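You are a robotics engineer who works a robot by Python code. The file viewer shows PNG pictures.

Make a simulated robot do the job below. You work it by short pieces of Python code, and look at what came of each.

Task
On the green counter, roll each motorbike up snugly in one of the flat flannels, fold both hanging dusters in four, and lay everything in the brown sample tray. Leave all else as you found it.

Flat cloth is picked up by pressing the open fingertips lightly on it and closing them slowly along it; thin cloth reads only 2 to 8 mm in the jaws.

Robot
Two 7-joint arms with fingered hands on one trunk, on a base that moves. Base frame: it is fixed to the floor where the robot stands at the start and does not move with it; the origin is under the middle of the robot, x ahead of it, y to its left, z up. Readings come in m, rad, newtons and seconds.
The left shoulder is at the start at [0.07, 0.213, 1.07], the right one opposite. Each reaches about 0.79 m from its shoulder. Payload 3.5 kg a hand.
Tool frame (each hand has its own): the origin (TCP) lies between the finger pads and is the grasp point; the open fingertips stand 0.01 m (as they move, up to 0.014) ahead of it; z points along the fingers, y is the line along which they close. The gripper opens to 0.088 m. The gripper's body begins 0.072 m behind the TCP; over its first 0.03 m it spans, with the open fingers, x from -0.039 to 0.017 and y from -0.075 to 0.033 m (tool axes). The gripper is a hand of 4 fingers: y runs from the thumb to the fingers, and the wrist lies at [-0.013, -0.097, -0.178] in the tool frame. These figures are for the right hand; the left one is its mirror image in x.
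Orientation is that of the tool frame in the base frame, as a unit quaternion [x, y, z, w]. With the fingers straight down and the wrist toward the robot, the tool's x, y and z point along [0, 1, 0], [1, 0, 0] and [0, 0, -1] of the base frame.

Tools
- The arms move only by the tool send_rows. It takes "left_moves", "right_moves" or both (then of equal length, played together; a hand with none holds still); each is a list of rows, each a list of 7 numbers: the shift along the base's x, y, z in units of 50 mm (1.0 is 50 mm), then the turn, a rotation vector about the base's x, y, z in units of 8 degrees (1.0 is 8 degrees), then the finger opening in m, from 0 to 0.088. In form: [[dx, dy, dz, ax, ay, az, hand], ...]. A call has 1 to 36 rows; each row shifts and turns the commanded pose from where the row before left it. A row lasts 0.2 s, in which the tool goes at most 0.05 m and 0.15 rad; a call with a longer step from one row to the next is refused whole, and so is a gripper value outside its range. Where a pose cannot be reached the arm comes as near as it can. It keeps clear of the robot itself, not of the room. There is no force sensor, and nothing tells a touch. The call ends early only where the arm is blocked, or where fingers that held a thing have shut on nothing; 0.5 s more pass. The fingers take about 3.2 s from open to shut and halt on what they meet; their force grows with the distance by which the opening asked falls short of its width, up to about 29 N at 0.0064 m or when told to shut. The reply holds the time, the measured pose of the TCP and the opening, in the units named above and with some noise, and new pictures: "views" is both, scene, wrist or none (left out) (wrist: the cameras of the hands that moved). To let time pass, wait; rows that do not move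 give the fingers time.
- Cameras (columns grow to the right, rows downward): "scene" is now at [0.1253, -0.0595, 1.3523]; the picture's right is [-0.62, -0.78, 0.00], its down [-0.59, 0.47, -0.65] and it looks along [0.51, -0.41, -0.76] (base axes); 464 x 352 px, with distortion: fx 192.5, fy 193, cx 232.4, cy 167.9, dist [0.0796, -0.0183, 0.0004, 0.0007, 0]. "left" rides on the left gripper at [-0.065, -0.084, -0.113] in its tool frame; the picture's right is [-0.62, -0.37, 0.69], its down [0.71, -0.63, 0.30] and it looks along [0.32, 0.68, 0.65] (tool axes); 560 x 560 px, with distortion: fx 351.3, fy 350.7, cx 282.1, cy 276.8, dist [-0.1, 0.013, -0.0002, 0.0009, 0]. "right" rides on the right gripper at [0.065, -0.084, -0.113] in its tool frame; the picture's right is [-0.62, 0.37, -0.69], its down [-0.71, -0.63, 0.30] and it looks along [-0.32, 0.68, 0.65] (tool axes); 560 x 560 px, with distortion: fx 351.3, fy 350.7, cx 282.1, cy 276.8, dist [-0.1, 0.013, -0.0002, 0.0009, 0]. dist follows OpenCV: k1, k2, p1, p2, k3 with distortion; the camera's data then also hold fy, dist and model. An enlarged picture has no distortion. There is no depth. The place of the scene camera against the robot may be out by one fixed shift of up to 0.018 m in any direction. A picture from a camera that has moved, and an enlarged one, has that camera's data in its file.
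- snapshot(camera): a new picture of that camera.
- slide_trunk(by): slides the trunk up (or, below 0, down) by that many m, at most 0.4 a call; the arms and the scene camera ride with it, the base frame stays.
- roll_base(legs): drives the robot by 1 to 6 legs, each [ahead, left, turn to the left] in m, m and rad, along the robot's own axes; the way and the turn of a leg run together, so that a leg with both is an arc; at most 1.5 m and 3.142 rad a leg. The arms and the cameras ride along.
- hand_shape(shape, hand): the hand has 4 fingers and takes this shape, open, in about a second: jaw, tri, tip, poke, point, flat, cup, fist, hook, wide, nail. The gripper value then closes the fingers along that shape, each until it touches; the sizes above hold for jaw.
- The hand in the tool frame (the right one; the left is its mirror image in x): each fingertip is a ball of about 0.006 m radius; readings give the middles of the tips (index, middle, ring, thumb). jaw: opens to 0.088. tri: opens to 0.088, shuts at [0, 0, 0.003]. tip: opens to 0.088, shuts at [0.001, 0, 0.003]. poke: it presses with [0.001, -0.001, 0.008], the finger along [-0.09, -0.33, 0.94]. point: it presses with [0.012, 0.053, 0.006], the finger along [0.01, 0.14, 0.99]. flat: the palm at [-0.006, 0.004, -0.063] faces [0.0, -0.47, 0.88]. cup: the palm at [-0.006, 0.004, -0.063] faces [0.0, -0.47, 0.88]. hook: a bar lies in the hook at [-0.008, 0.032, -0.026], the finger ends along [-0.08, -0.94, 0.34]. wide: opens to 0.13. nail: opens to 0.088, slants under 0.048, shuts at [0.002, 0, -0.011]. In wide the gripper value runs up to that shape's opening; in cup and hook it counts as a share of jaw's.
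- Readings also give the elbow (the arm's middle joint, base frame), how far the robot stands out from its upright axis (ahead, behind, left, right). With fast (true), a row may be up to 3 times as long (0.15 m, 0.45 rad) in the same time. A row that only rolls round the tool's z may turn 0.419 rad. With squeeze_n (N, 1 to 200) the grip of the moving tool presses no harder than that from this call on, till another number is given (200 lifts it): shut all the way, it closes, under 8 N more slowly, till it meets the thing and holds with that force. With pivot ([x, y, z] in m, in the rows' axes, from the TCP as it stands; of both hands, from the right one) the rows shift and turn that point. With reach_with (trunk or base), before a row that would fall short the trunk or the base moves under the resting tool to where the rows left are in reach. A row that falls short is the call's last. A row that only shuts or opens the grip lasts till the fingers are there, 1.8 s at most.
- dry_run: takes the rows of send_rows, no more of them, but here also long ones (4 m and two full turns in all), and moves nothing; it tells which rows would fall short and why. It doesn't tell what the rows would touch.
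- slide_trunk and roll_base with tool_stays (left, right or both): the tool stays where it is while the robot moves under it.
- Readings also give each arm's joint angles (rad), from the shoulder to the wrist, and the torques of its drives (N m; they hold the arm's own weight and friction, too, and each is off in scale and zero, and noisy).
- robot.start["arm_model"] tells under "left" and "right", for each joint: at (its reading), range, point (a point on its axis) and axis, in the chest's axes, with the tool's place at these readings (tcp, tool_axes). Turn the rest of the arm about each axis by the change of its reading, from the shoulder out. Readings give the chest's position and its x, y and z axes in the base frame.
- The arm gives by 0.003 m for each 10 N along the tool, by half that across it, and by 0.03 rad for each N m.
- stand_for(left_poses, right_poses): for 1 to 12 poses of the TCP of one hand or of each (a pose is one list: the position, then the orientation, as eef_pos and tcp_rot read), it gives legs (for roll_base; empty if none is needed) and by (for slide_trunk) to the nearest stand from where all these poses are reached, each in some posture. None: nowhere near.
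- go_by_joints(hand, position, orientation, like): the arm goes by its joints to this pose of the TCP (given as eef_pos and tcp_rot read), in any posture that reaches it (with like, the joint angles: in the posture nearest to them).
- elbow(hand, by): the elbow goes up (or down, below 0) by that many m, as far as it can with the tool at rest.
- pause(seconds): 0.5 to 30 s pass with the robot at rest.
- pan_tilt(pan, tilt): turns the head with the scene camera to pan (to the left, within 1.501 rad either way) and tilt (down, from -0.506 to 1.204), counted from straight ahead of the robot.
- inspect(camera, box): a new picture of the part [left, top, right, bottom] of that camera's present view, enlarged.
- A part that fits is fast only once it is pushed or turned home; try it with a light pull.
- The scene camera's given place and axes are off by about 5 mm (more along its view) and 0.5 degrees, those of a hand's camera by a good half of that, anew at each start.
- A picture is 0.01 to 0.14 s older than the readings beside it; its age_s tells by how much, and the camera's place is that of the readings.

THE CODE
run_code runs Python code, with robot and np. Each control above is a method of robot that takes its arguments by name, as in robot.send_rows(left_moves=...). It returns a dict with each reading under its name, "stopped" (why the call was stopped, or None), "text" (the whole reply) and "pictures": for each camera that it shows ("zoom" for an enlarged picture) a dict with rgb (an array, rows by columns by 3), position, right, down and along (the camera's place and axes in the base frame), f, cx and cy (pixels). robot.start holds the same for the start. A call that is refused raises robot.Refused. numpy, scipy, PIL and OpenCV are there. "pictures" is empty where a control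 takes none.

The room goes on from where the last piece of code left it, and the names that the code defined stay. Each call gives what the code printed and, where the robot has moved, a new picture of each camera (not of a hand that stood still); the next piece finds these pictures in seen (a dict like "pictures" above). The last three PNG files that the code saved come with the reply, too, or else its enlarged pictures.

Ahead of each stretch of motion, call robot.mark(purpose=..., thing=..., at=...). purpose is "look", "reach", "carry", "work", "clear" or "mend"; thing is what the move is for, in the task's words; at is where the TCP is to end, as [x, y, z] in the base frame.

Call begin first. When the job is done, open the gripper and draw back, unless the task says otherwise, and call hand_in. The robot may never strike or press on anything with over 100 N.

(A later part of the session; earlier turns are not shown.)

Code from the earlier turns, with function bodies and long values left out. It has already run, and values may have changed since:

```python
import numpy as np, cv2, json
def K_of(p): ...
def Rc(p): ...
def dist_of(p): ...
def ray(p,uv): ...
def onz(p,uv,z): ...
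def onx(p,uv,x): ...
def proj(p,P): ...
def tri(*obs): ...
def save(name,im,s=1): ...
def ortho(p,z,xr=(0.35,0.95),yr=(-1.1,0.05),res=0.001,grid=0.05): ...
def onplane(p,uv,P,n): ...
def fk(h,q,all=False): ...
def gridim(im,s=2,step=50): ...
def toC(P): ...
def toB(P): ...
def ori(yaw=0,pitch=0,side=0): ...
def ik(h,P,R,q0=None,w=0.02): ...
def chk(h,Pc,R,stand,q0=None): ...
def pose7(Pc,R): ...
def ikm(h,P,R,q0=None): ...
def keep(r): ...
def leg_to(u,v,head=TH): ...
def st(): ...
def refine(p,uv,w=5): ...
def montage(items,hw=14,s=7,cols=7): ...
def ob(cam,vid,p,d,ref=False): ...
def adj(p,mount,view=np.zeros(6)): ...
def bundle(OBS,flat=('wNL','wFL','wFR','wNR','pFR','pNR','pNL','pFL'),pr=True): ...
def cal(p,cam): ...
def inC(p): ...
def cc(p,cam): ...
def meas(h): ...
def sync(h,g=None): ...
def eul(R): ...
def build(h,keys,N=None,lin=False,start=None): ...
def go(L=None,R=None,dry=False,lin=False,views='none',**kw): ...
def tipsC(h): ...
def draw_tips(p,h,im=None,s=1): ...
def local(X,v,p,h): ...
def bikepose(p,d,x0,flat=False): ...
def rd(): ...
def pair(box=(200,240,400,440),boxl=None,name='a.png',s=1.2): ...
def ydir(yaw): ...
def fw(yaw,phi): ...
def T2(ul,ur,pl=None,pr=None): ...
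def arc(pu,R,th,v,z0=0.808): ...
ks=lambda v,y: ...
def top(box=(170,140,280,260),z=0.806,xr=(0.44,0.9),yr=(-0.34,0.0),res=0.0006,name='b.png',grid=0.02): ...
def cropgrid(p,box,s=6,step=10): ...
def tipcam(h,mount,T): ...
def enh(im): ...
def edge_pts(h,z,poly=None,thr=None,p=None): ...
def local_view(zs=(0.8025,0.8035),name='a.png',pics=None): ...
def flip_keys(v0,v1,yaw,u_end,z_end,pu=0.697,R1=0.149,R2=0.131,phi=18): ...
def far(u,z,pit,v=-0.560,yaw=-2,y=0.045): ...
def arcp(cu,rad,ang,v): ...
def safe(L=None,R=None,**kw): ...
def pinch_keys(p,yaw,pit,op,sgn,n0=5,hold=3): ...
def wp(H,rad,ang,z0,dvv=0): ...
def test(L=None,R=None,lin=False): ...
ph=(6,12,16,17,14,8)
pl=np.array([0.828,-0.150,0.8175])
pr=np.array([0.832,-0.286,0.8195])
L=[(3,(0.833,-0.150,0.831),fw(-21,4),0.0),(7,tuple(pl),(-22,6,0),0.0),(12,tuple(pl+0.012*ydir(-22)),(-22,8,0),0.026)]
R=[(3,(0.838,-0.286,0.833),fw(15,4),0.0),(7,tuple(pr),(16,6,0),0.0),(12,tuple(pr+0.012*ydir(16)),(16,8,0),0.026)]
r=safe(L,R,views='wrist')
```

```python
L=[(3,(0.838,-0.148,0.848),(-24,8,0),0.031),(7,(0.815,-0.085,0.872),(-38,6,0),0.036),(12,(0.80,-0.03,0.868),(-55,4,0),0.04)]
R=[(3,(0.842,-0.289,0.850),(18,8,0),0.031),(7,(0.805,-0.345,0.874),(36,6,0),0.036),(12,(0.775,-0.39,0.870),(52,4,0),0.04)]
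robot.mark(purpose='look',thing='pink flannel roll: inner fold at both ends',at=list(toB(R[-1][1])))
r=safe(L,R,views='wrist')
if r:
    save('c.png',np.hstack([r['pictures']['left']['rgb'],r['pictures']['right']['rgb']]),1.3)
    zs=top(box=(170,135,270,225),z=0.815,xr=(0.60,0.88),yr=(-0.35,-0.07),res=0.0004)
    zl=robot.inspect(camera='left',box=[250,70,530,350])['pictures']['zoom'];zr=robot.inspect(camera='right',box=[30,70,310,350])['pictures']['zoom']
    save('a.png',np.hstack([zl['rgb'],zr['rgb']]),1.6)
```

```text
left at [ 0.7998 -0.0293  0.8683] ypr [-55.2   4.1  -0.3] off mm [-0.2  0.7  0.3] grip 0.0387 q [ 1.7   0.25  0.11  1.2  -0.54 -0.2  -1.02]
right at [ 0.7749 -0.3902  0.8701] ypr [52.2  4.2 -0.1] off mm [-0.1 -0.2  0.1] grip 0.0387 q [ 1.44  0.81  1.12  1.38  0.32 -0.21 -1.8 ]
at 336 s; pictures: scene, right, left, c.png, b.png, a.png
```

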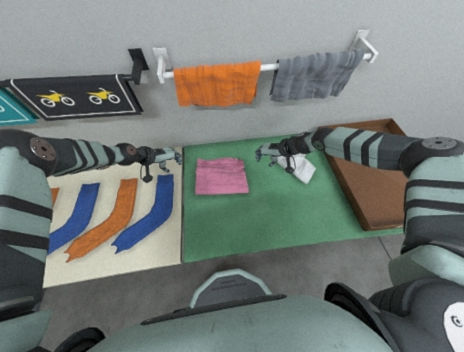

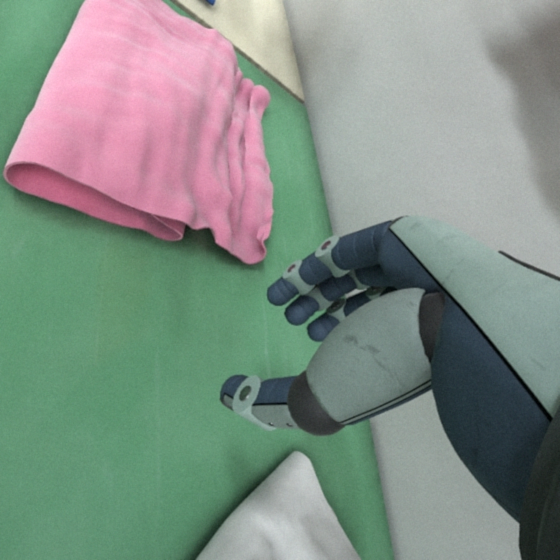

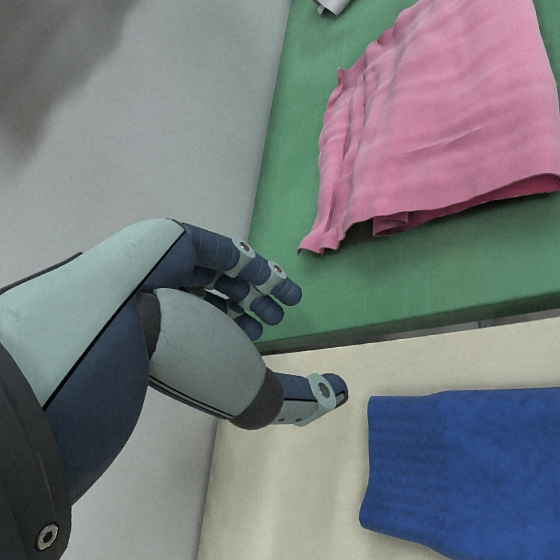

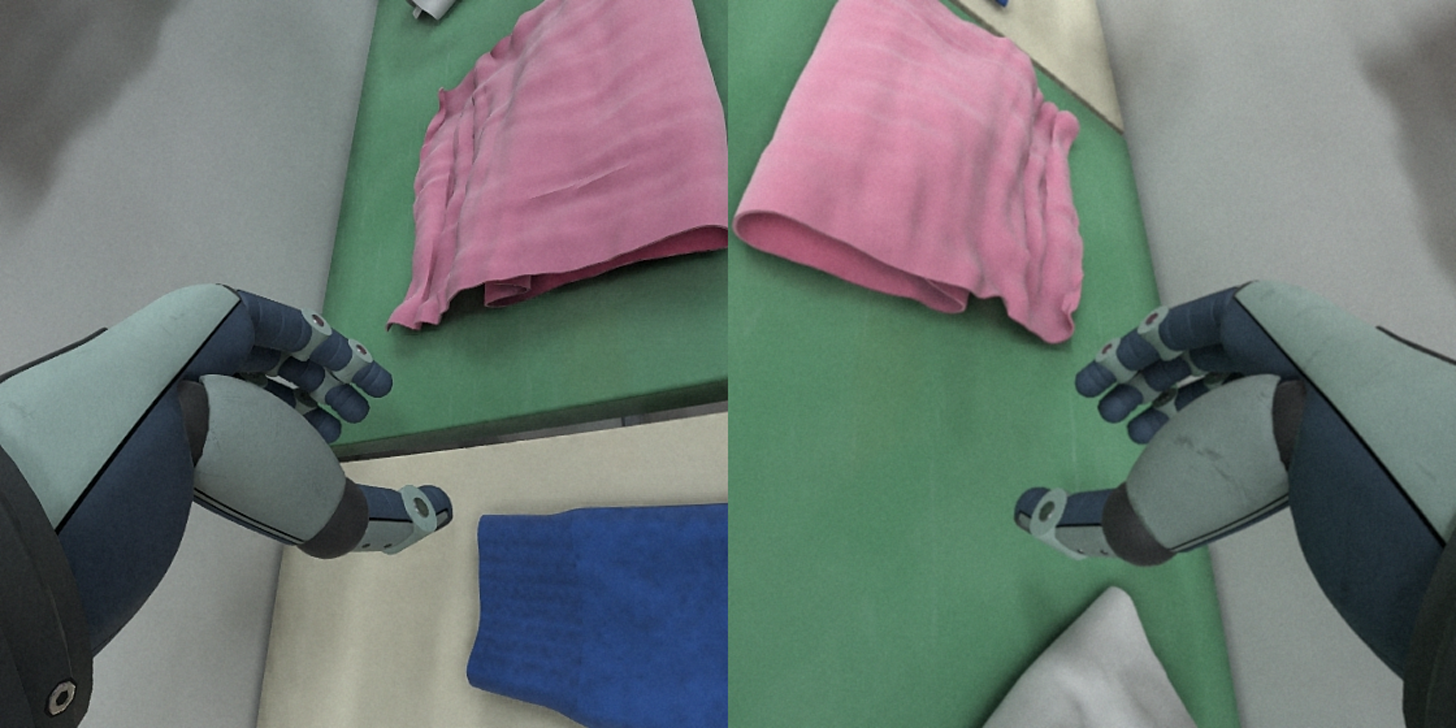

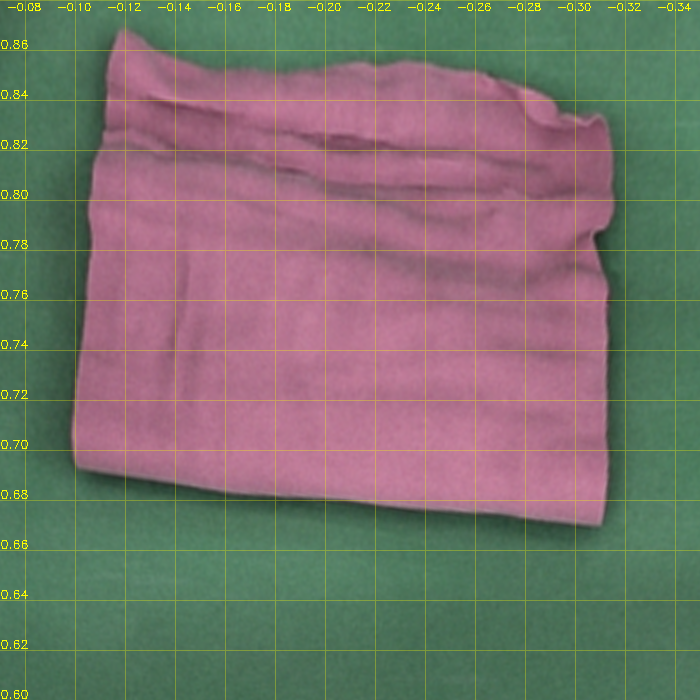

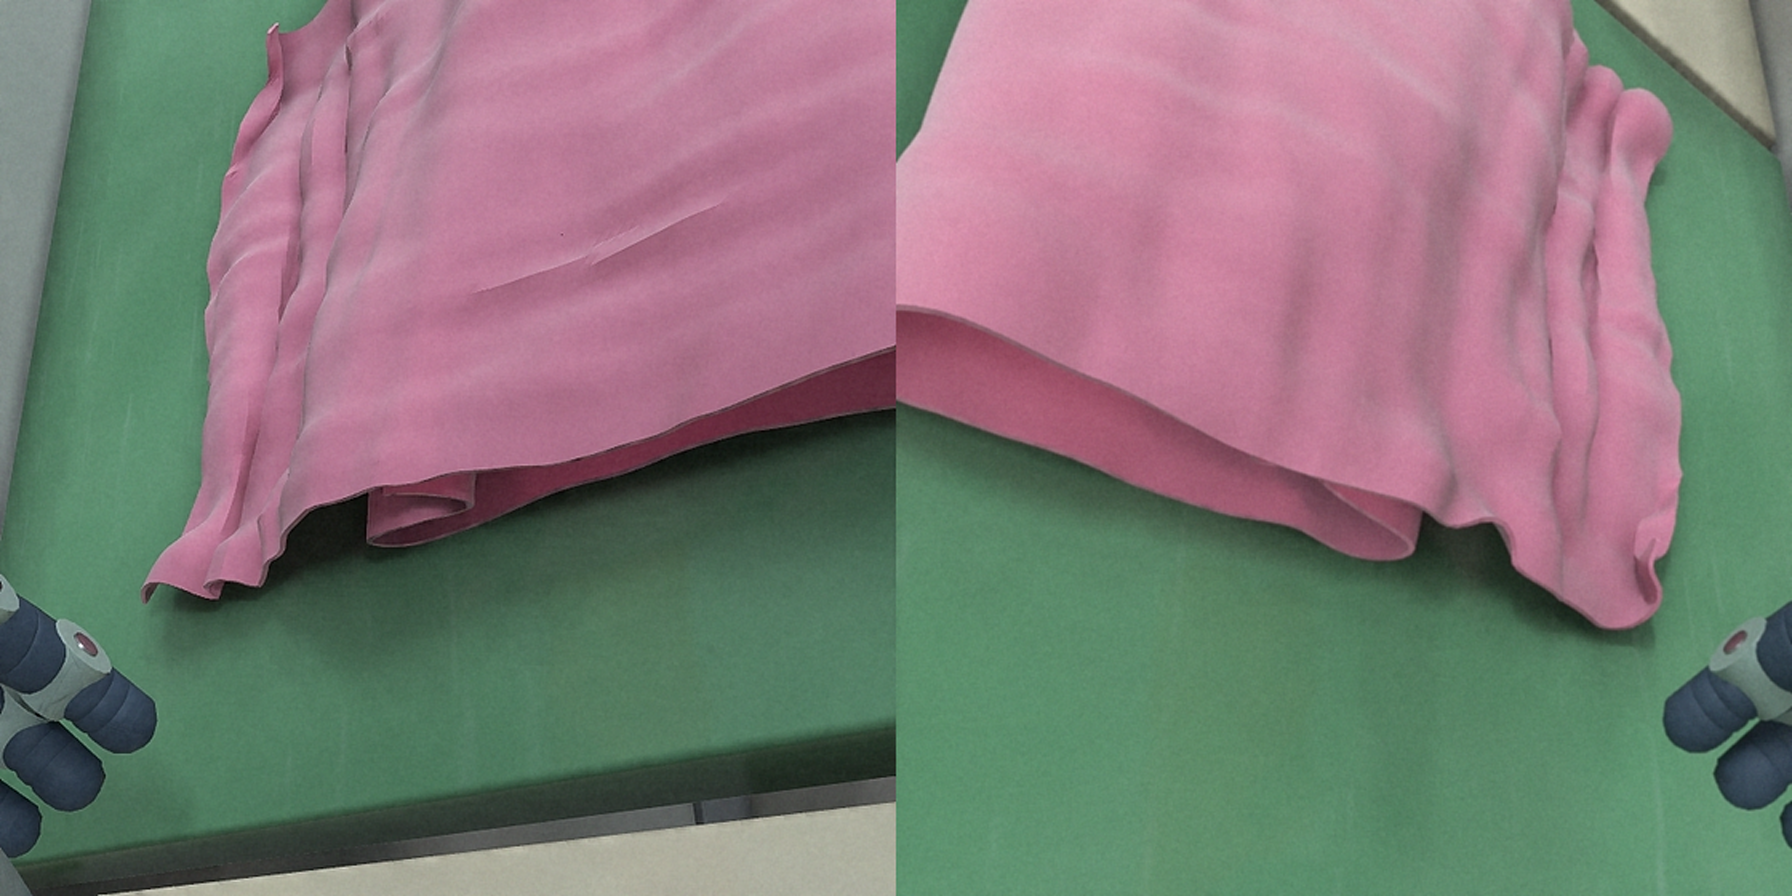

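```python
A=cc(zl,'left');B=cc(zr,'right')
for nm,uv,z_ in [('L fold',(370,540),0.808),('L bottom',(420,540),0.804),('L bottom2',(700,445),0.804),('L Z',(470,503),0.818),('L tail',(146,600),0.808),('L top',(372,488),0.826),('L top2',(520,467),0.826)]:
    print(nm,np.round(onz(A,np.array(uv)/1.6,z_),4))
for nm,uv,z_ in [('R fold',(1414,548),0.809),('R bottom',(1380,558),0.804),('R bottom2',(1100,470),0.804),('R tail',(1620,628),0.804),('R top',(1400,500),0.822)]:
    print(nm,np.round(onz(B,np.array([uv[0]-896,uv[1]])/1.6,z_),4))
for nm,uv in [('L top',(372,488)),('L top2',(520,467)),('L top3',(890,348)),('Z',(470,503)),('Zup',(385,490))]:
    print(nm,np.round(onplane(A,np.array(uv)/1.6,[0.79,-0.112,0],np.array([0.1,1,0])),4))
for nm,uv in [('R top',(1400,500)),('R top2',(1250,455)),('R top3',(930,308)),('flap',(1325,483))]:
    print(nm,np.round(onplane(B,np.array([uv[0]-896,uv[1]])/1.6,[0.76,-0.312,0],np.array([0.03,1,0])),4))
```

```text
L fold [ 0.7999 -0.1154  0.808 ]
L bottom [ 0.7903 -0.1139  0.804 ]
L bottom2 [ 0.7358 -0.1132  0.804 ]
L Z [ 0.7718 -0.1081  0.818 ]
L tail [ 0.8676 -0.1222  0.808 ]
L top [ 0.788  -0.1139  0.826 ]
L top2 [ 0.7584 -0.1058  0.826 ]
R fold [ 0.7715 -0.3104  0.809 ]
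R bottom [ 0.7664 -0.312   0.804 ]
R bottom2 [ 0.7127 -0.3109  0.804 ]
R tail [ 0.8345 -0.3119  0.804 ]
R top [ 0.7604 -0.3092  0.822 ]
L top [ 0.7862 -0.1116  0.8288]
L top2 [ 0.7602 -0.109   0.8218]
L top3 [ 0.7058 -0.1036  0.8245]
Z [ 0.7733 -0.1103  0.8151]
Zup [ 0.7845 -0.1114  0.827 ]
R top [ 0.7581 -0.3119  0.8257]
R top2 [ 0.7305 -0.3111  0.8228]
R top3 [ 0.6827 -0.3097  0.8296]
flap [ 0.7445 -0.3115  0.8226]
at 336 s; pictures: none, as the robot has not moved
```

```python
def ydir3(o): return ori(*o)[:,1]
oL=(-17,-24,0);oR=(13,-15,0)
pl=np.array([0.791,-0.130,0.822]);pr=np.array([0.766,-0.289,0.8205])
L=[(6,(0.792,-0.095,0.872),(-30,-12,0),0.034),(10,tuple(pl+[0,0,0.028]),oL,0.034),(14,tuple(pl),oL,0.034)]
R=[(6,(0.768,-0.325,0.872),(27,-8,0),0.034),(10,tuple(pr+[0,0,0.028]),oR,0.034),(14,tuple(pr),oR,0.034)]
print(test(L,R));go(L,R,dry=True)
```

```text
every row is in reach
left max step 0.014 m 0.114 rad
right max step 0.014 m 0.106 rad
every row is in reach
left fingertips at the last pose, as now bent (base frame): [[0.793, -0.218, 0.808], [0.799, -0.205, 0.809], [0.805, -0.193, 0.811], [0.751, -0.195, 0.83]]
right fingertips at the last pose, as now bent (base frame): [[0.757, -0.353, 0.81], [0.759, -0.367, 0.811], [0.762, -0.381, 0.814], [0.709, -0.365, 0.826]]
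at 336 s; pictures: scene
```

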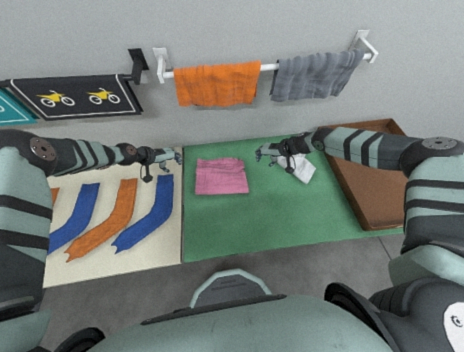

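```python
robot.mark(purpose='reach',thing='pink flannel roll: far edge',at=list(toB(pr)))
r=safe(L,R,views='wrist')
if r:
    print(tipsC('left'));print(tipsC('right'))
    save('a.png',np.hstack([r['pictures']['left']['rgb'],r['pictures']['right']['rgb']]),1.5)
    zs=top(box=(170,135,270,225),z=0.815,xr=(0.60,0.88),yr=(-0.35,-0.07),res=0.0004)
```

```text
left at [ 0.7898 -0.1294  0.8222] ypr [-17.1 -23.9  -0. ] off mm [-1.2  0.6  0.2] grip 0.0339 q [ 1.55 -0.21  0.24  0.83  0.25 -0.47 -0.27]
right at [ 0.766  -0.2895  0.8206] ypr [ 13.3 -14.9   0.1] off mm [-0.  -0.5  0.1] grip 0.0339 q [ 1.35  0.35  1.25  1.21  0.8   0.29 -0.98]
[[ 0.8072 -0.1404  0.8104]
 [ 0.8109 -0.126   0.81  ]
 [ 0.817  -0.1136  0.8117]
 [ 0.769  -0.1218  0.8299]]
[[ 0.7863 -0.2797  0.8115]
 [ 0.7881 -0.2937  0.8112]
 [ 0.7931 -0.3063  0.815 ]
 [ 0.7417 -0.2957  0.8237]]
at 340 s; pictures: scene, right, left, a.png, b.png
```

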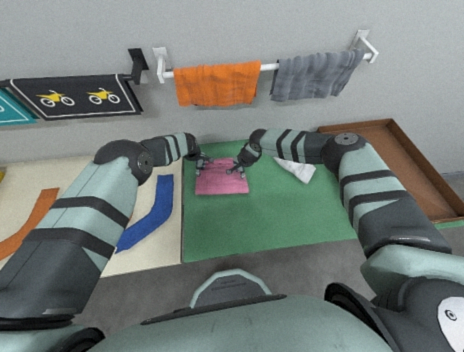

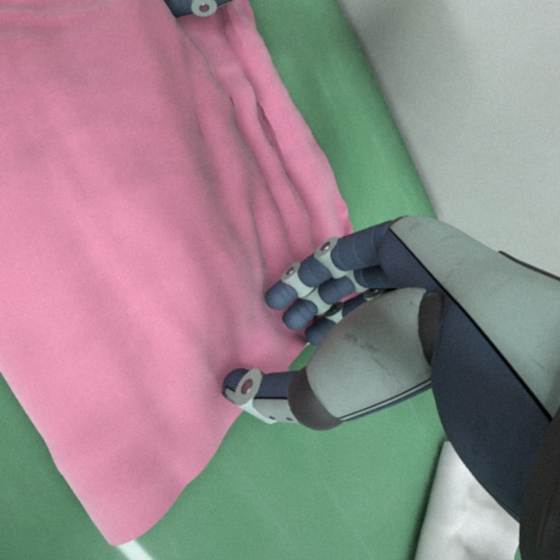

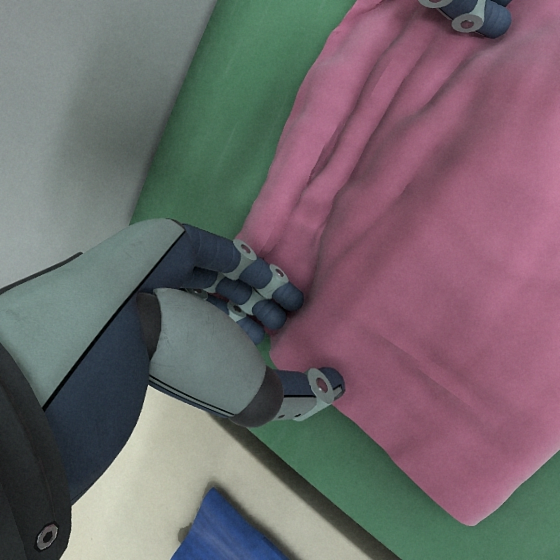

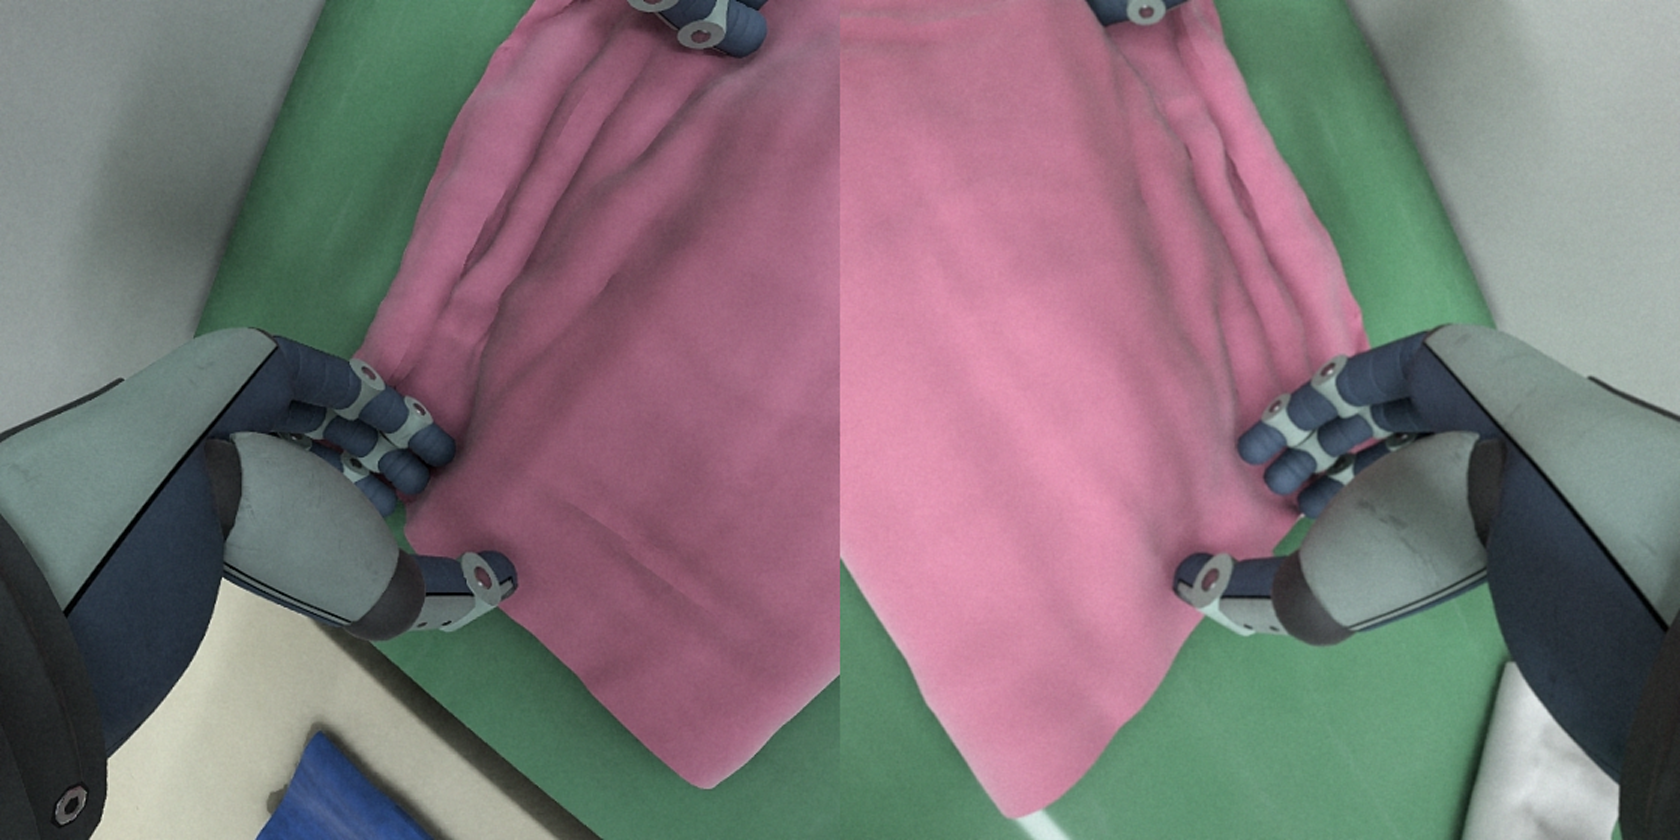

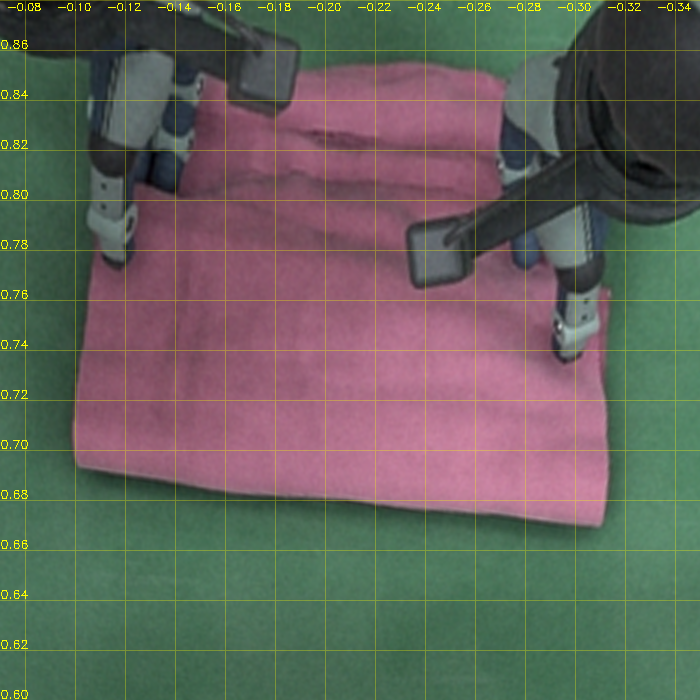

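```python
L=[(3,(0.7885,-0.133,0.8165),(-15,-12,0),0.034),(10,(0.784,-0.132,0.8145),(-15,-8,0),0.0),(13,None,None,0.0)]
R=[(3,(0.7645,-0.2885,0.8168),(12,-8,0),0.034),(10,(0.758,-0.289,0.8155),(12,-5,0),0.0),(13,None,None,0.0)]
r=safe(L,R,views='wrist',lin=True)
if r:
    rd();pair(box=(170,220,390,440),s=1.5)
    zs=top(box=(170,135,270,225),z=0.815,xr=(0.60,0.88),yr=(-0.35,-0.07),res=0.0004)
```

```text
left at [ 0.7823 -0.1326  0.8156] ypr [-15.   -8.1  -0.1] off mm [-1.7 -0.6  1.1] grip 0.0 q [ 1.66 -0.14  0.29  1.22  0.2   0.08 -0.2 ]
right at [ 0.7579 -0.2889  0.8168] ypr [12.2 -5.  -0. ] off mm [-0.1  0.1  1.3] grip 0.0 q [ 1.32  0.46  1.2   1.43  0.61  0.52 -0.97]
  left tq [14.38, 1.07, -0.2, -2.61, 0.61, 0.43, -0.07] tips [[-0.1, 2.9, 3.5], [9.9, 1.5, 3.3], [23.0, -0.9, 0.0], [0.7, -9.7, 3.6]]
  right tq [13.73, 1.05, 3.88, -0.43, 0.02, 0.33, -0.1] tips [[6.7, 6.0, 5.5], [-10.0, 3.7, 5.4], [-23.1, -1.7, -0.3], [-0.4, -7.2, 4.3]]
at 343 s; pictures: scene, right, left, a.png, b.png
```

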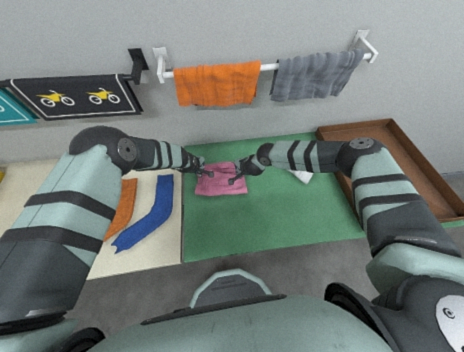

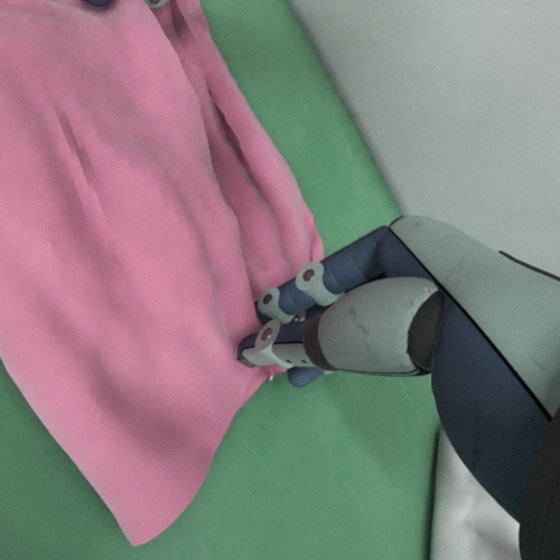

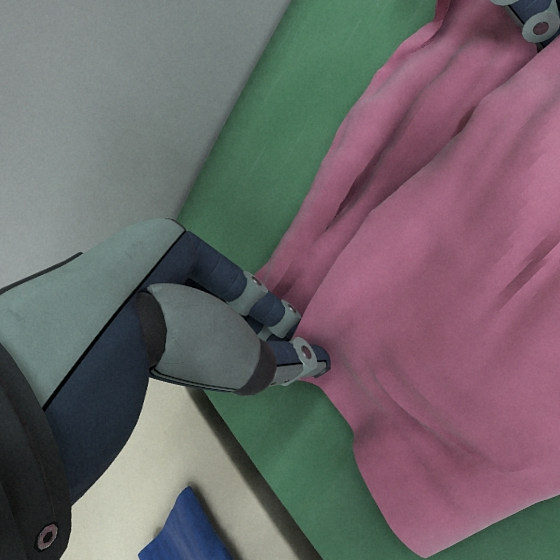

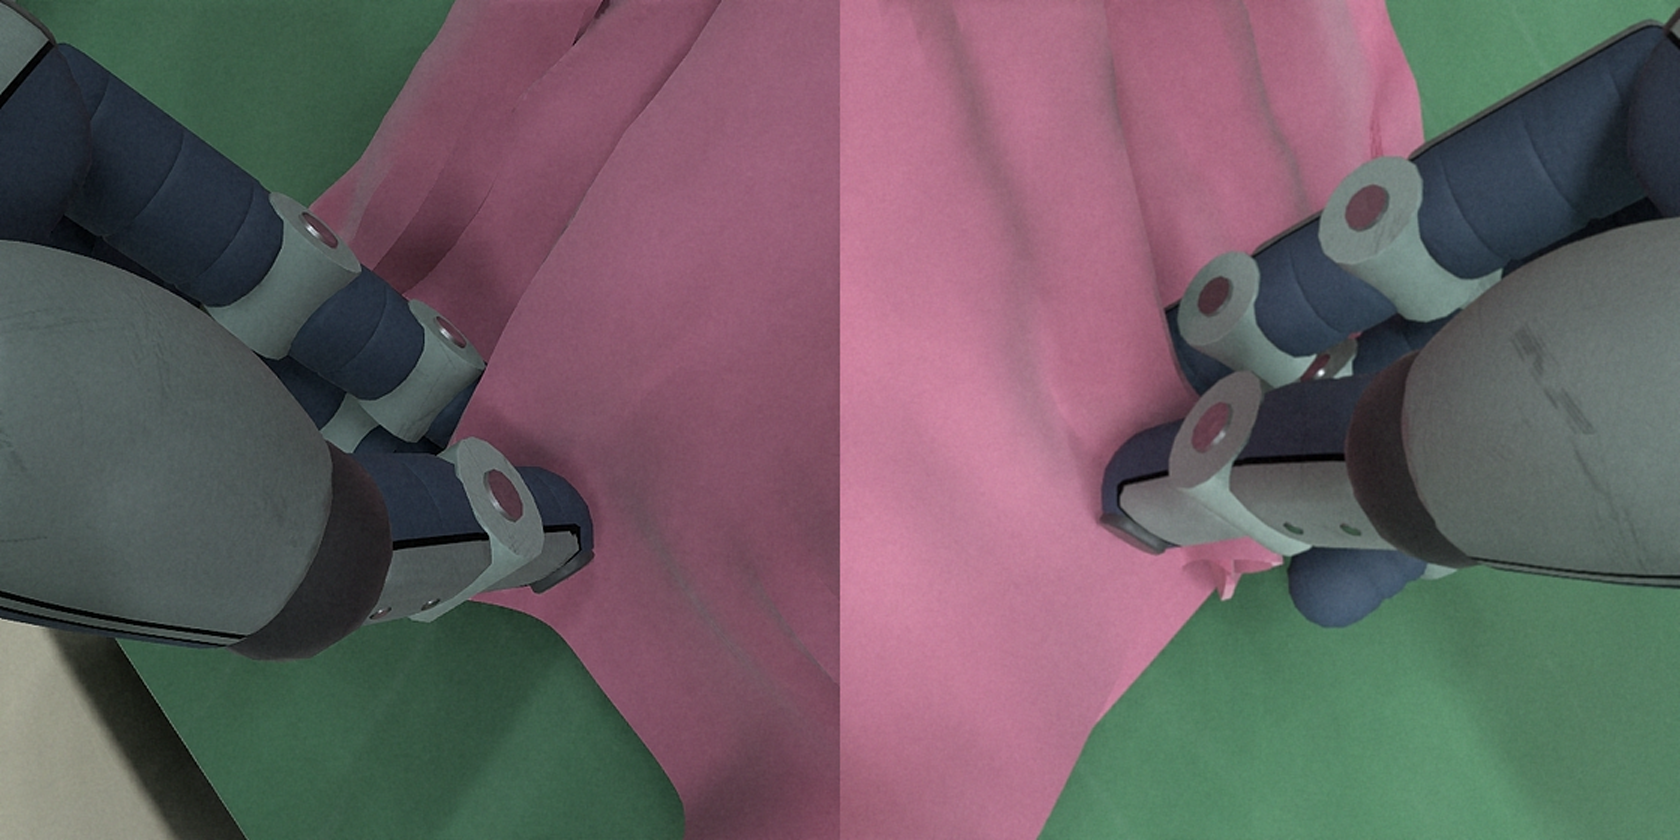

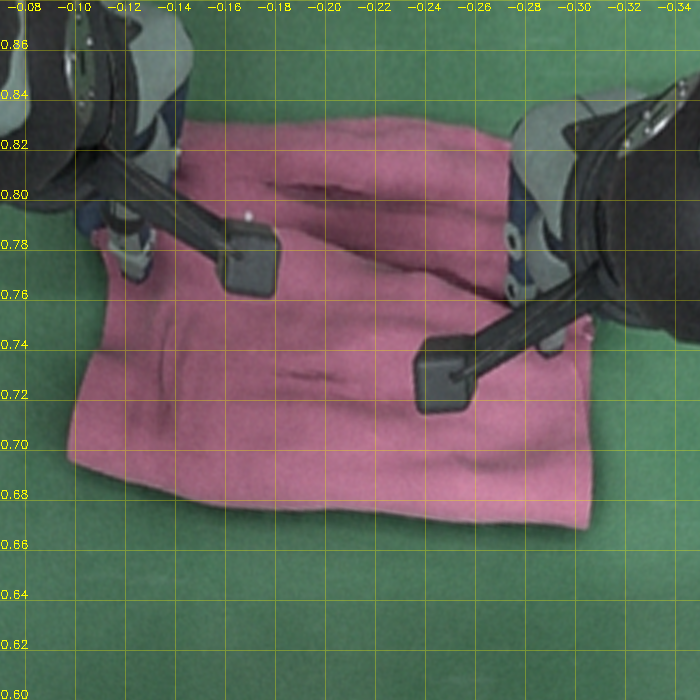

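```python
L=[(7,(0.782,-0.132,0.868),(-16,-4,0),0.0)]
R=[(7,(0.764,-0.290,0.869),(13,-3,0),0.0)]
robot.mark(purpose='work',thing='pink flannel roll: turn it over',at=list(toB(R[-1][1])))
r=safe(L,R,views='wrist')
if r:
    rd();save('a.png',np.hstack([r['pictures']['left']['rgb'],r['pictures']['right']['rgb']]),1.5)
    zs=robot.inspect(camera='scene',box=[180,140,265,205])['pictures']['zoom'];save('b.png',zs['rgb'],2)
```

```text
left at [ 0.781  -0.1321  0.8684] ypr [-15.9  -3.9  -0.1] off mm [-1.  -0.1  0.4] grip 0.0 q [ 1.83 -0.11  0.32  1.44  0.18  0.18 -0.19]
right at [ 0.7637 -0.2907  0.8696] ypr [13.  -2.9 -0.2] off mm [-0.3 -0.7  0.6] grip 0.0 q [ 1.41  0.53  1.25  1.56  0.7   0.54 -0.92]
  left tq [14.8, 0.63, 1.14, -2.03, 0.08, 0.58, 0.08] tips [[-0.2, 3.8, 3.5], [9.9, 1.5, 3.3], [23.0, -0.9, 0.0], [0.7, -9.7, 3.6]]
  right tq [14.61, -0.01, 5.44, -0.07, -0.52, 0.27, -0.06] tips [[9.7, 4.9, 3.2], [-10.0, 3.7, 5.4], [-23.1, -1.7, -0.3], [1.7, -6.0, 3.6]]
at 345 s; pictures: scene, right, left, a.png, b.png
```

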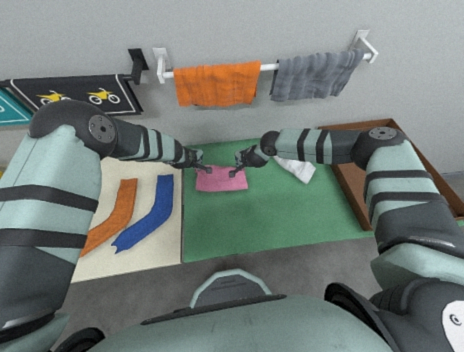

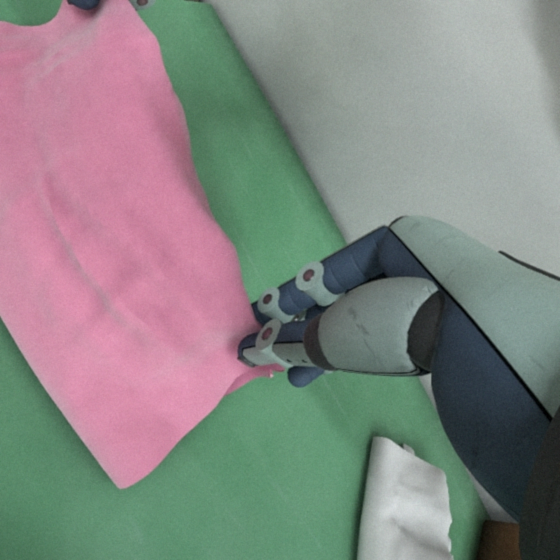

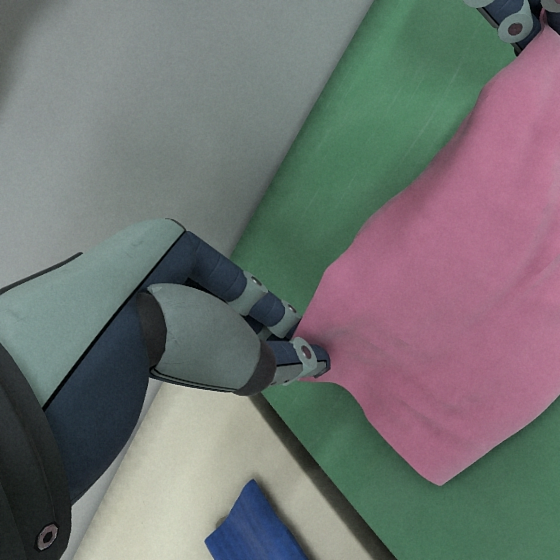

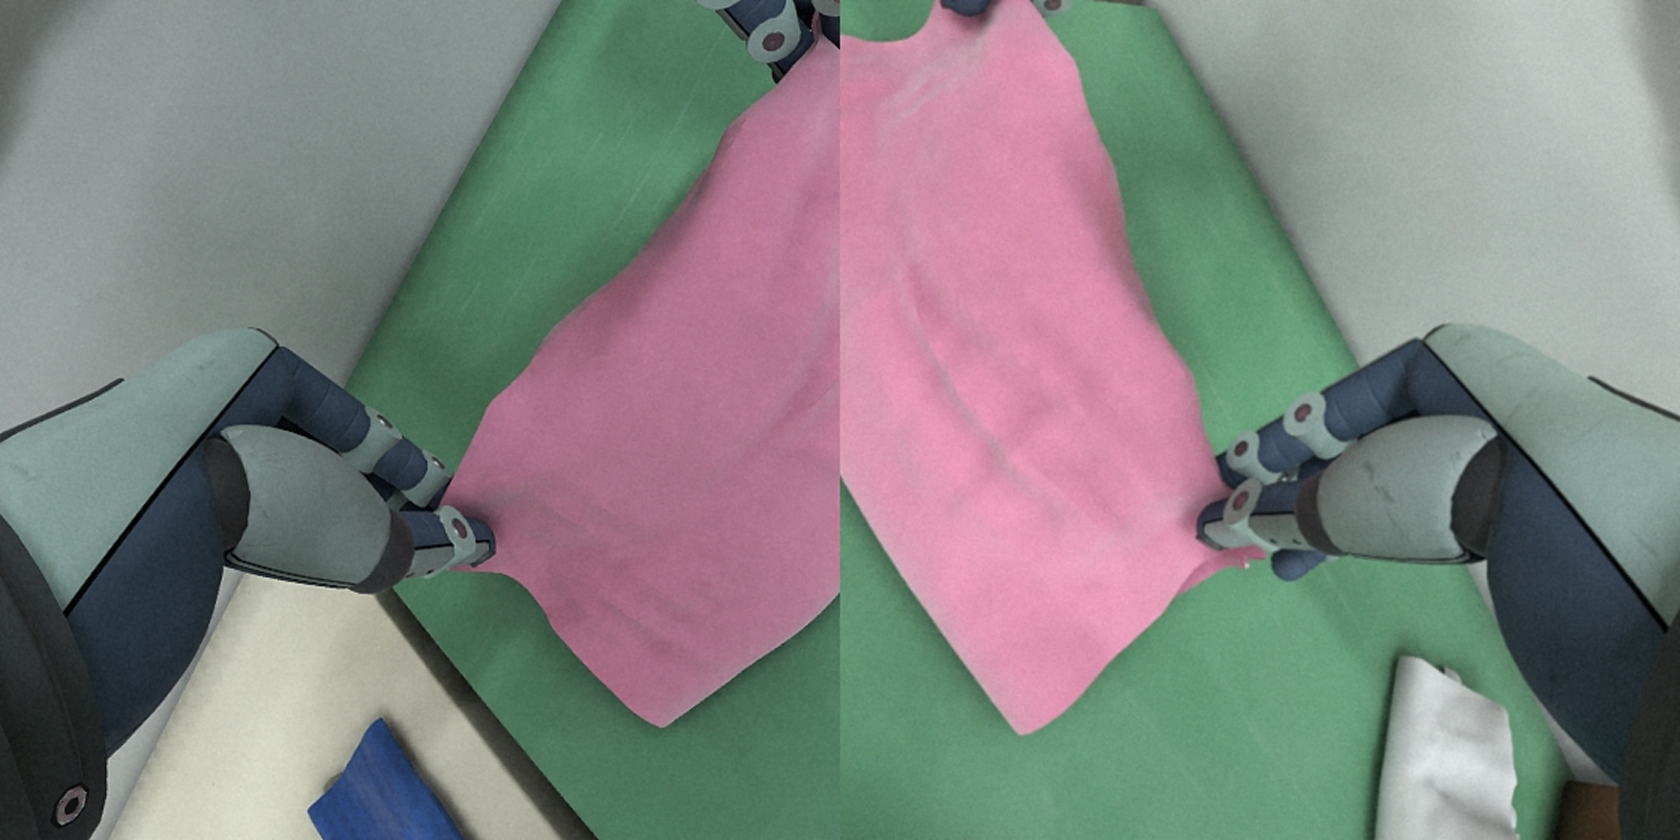

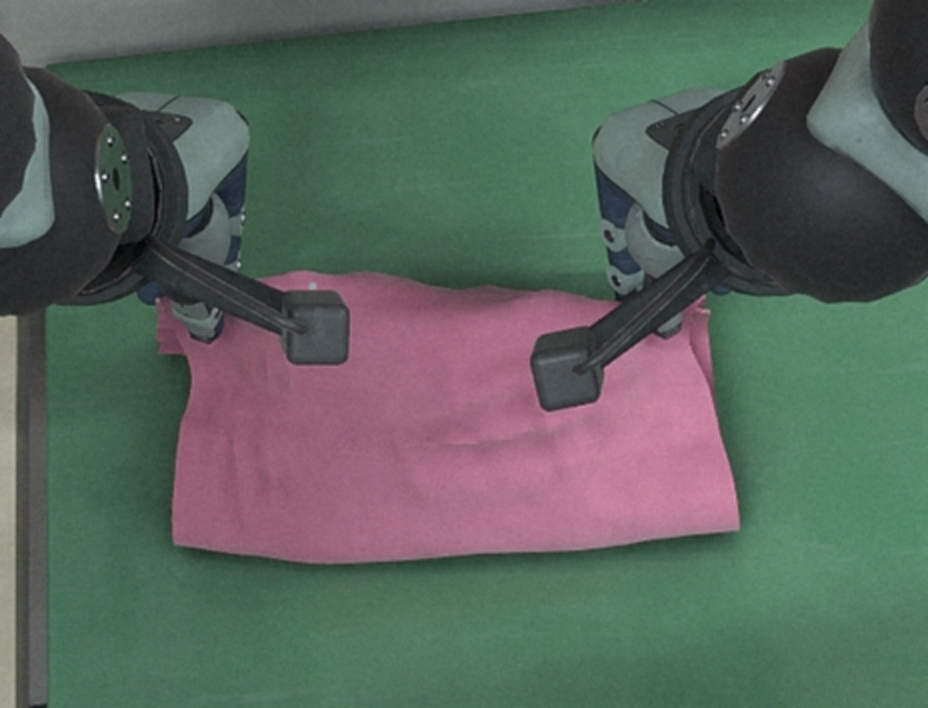

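```python
Ps=cc(zs,'scene')
for z_ in (0.806,0.82,0.84,0.86): print(z_,np.round(onz(Ps,np.array((162,354))/2,z_),3),np.round(onz(Ps,np.array((160,310))/2,z_),3))
for uv in ((174,545),(330,563),(738,530)): print('near',np.round(onz(Ps,np.array(uv)/2,0.81),3))
z1_=robot.inspect(camera='scene',box=[186,158,212,184])['pictures']['zoom'];save('b.png',z1_['rgb'],2)
zl=robot.inspect(camera='left',box=[270,320,400,450])['pictures']['zoom'];zr=robot.inspect(camera='right',box=[190,310,320,440])['pictures']['zoom']
save('a.png',np.hstack([zl['rgb'],zr['rgb']]),1.5)
```

```text
0.806 [ 0.801 -0.101  0.806] [ 0.822 -0.101  0.806]
0.82 [ 0.792 -0.103  0.82 ] [ 0.812 -0.103  0.82 ]
0.84 [ 0.779 -0.105  0.84 ] [ 0.799 -0.105  0.84 ]
0.86 [ 0.767 -0.108  0.86 ] [ 0.786 -0.108  0.86 ]
near [ 0.714 -0.102  0.81 ]
near [ 0.699 -0.159  0.81 ]
near [ 0.69  -0.311  0.81 ]
at 345 s; pictures: b.png, a.png
```

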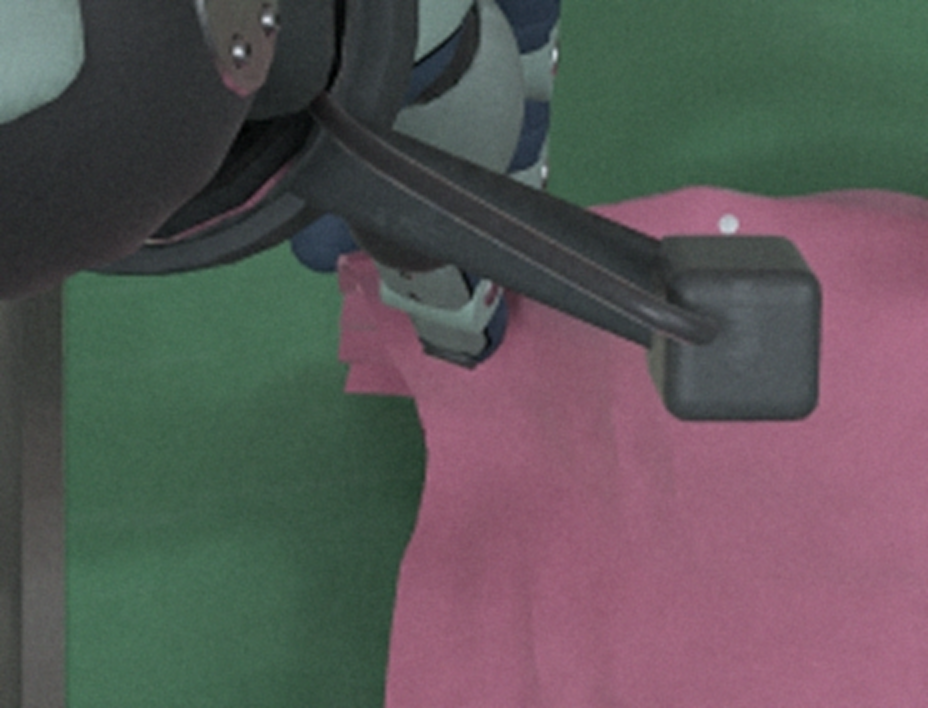

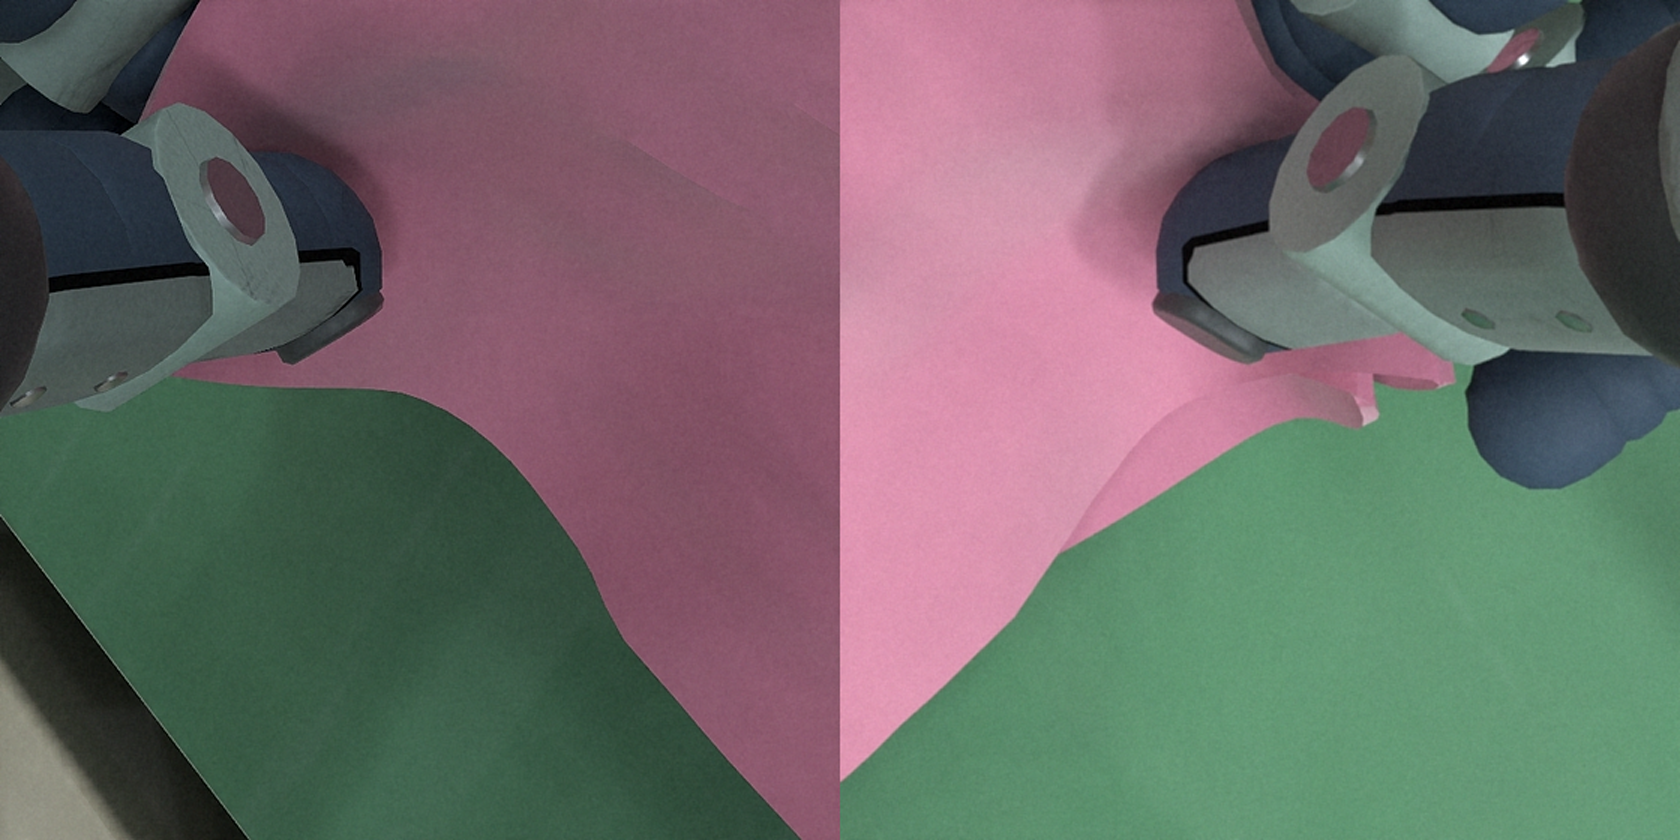

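```python
L=[(4,(0.796,-0.132,0.900),(-16,0,0),0.0),(7,(0.808,-0.132,0.910),(-16,2,0),0.0),(11,(0.790,-0.132,0.893),(-16,10,0),0.0),(15,(0.752,-0.132,0.868),(-16,22,0),0.0),(20,(0.722,-0.132,0.826),(-16,28,0),0.0)]
R=[(4,(0.788,-0.2915,0.900),(13,0,0),0.0),(7,(0.808,-0.292,0.910),(13,2,0),0.0),(11,(0.790,-0.292,0.893),(13,10,0),0.0),(15,(0.752,-0.292,0.868),(14,22,0),0.0),(20,(0.722,-0.292,0.827),(15,28,0),0.0)]
robot.mark(purpose='work',thing='pink flannel roll: turn it over',at=list(toB(R[-1][1])))
r=safe(L,R,views='wrist')
if r:
    rd();save('a.png',np.hstack([r['pictures']['left']['rgb'],r['pictures']['right']['rgb']]),1.5)
    zs=top(box=(170,135,270,225),z=0.82,xr=(0.62,0.90),yr=(-0.35,-0.07),res=0.0004)
```

```text
left at [ 0.7211 -0.1317  0.8268] ypr [-16.3  28.1  -0. ] off mm [-0.9  0.3  0.8] grip 0.0 q [ 1.58 -0.18  0.12  1.69 -0.15  1.24 -0.3 ]
right at [ 0.7216 -0.2925  0.8279] ypr [15.3 28.1 -0.1] off mm [-0.4 -0.5  0.9] grip 0.0 q [ 1.2   0.55  0.7   1.68 -0.87  0.86 -1.72]
  left tq [12.89, 0.78, 0.09, 0.38, -0.1, 0.72, 0.04] tips [[-0.2, 3.8, 3.5], [9.9, 1.5, 3.3], [23.0, -0.9, 0.0], [0.7, -9.7, 3.6]]
  right tq [11.93, 1.9, 3.22, 0.92, -1.06, 0.06, 0.01] tips [[9.7, 4.9, 3.2], [-10.0, 3.7, 5.4], [-23.1, -1.7, -0.3], [1.7, -6.0, 3.6]]
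at 350 s; pictures: scene, right, left, a.png, b.png
```

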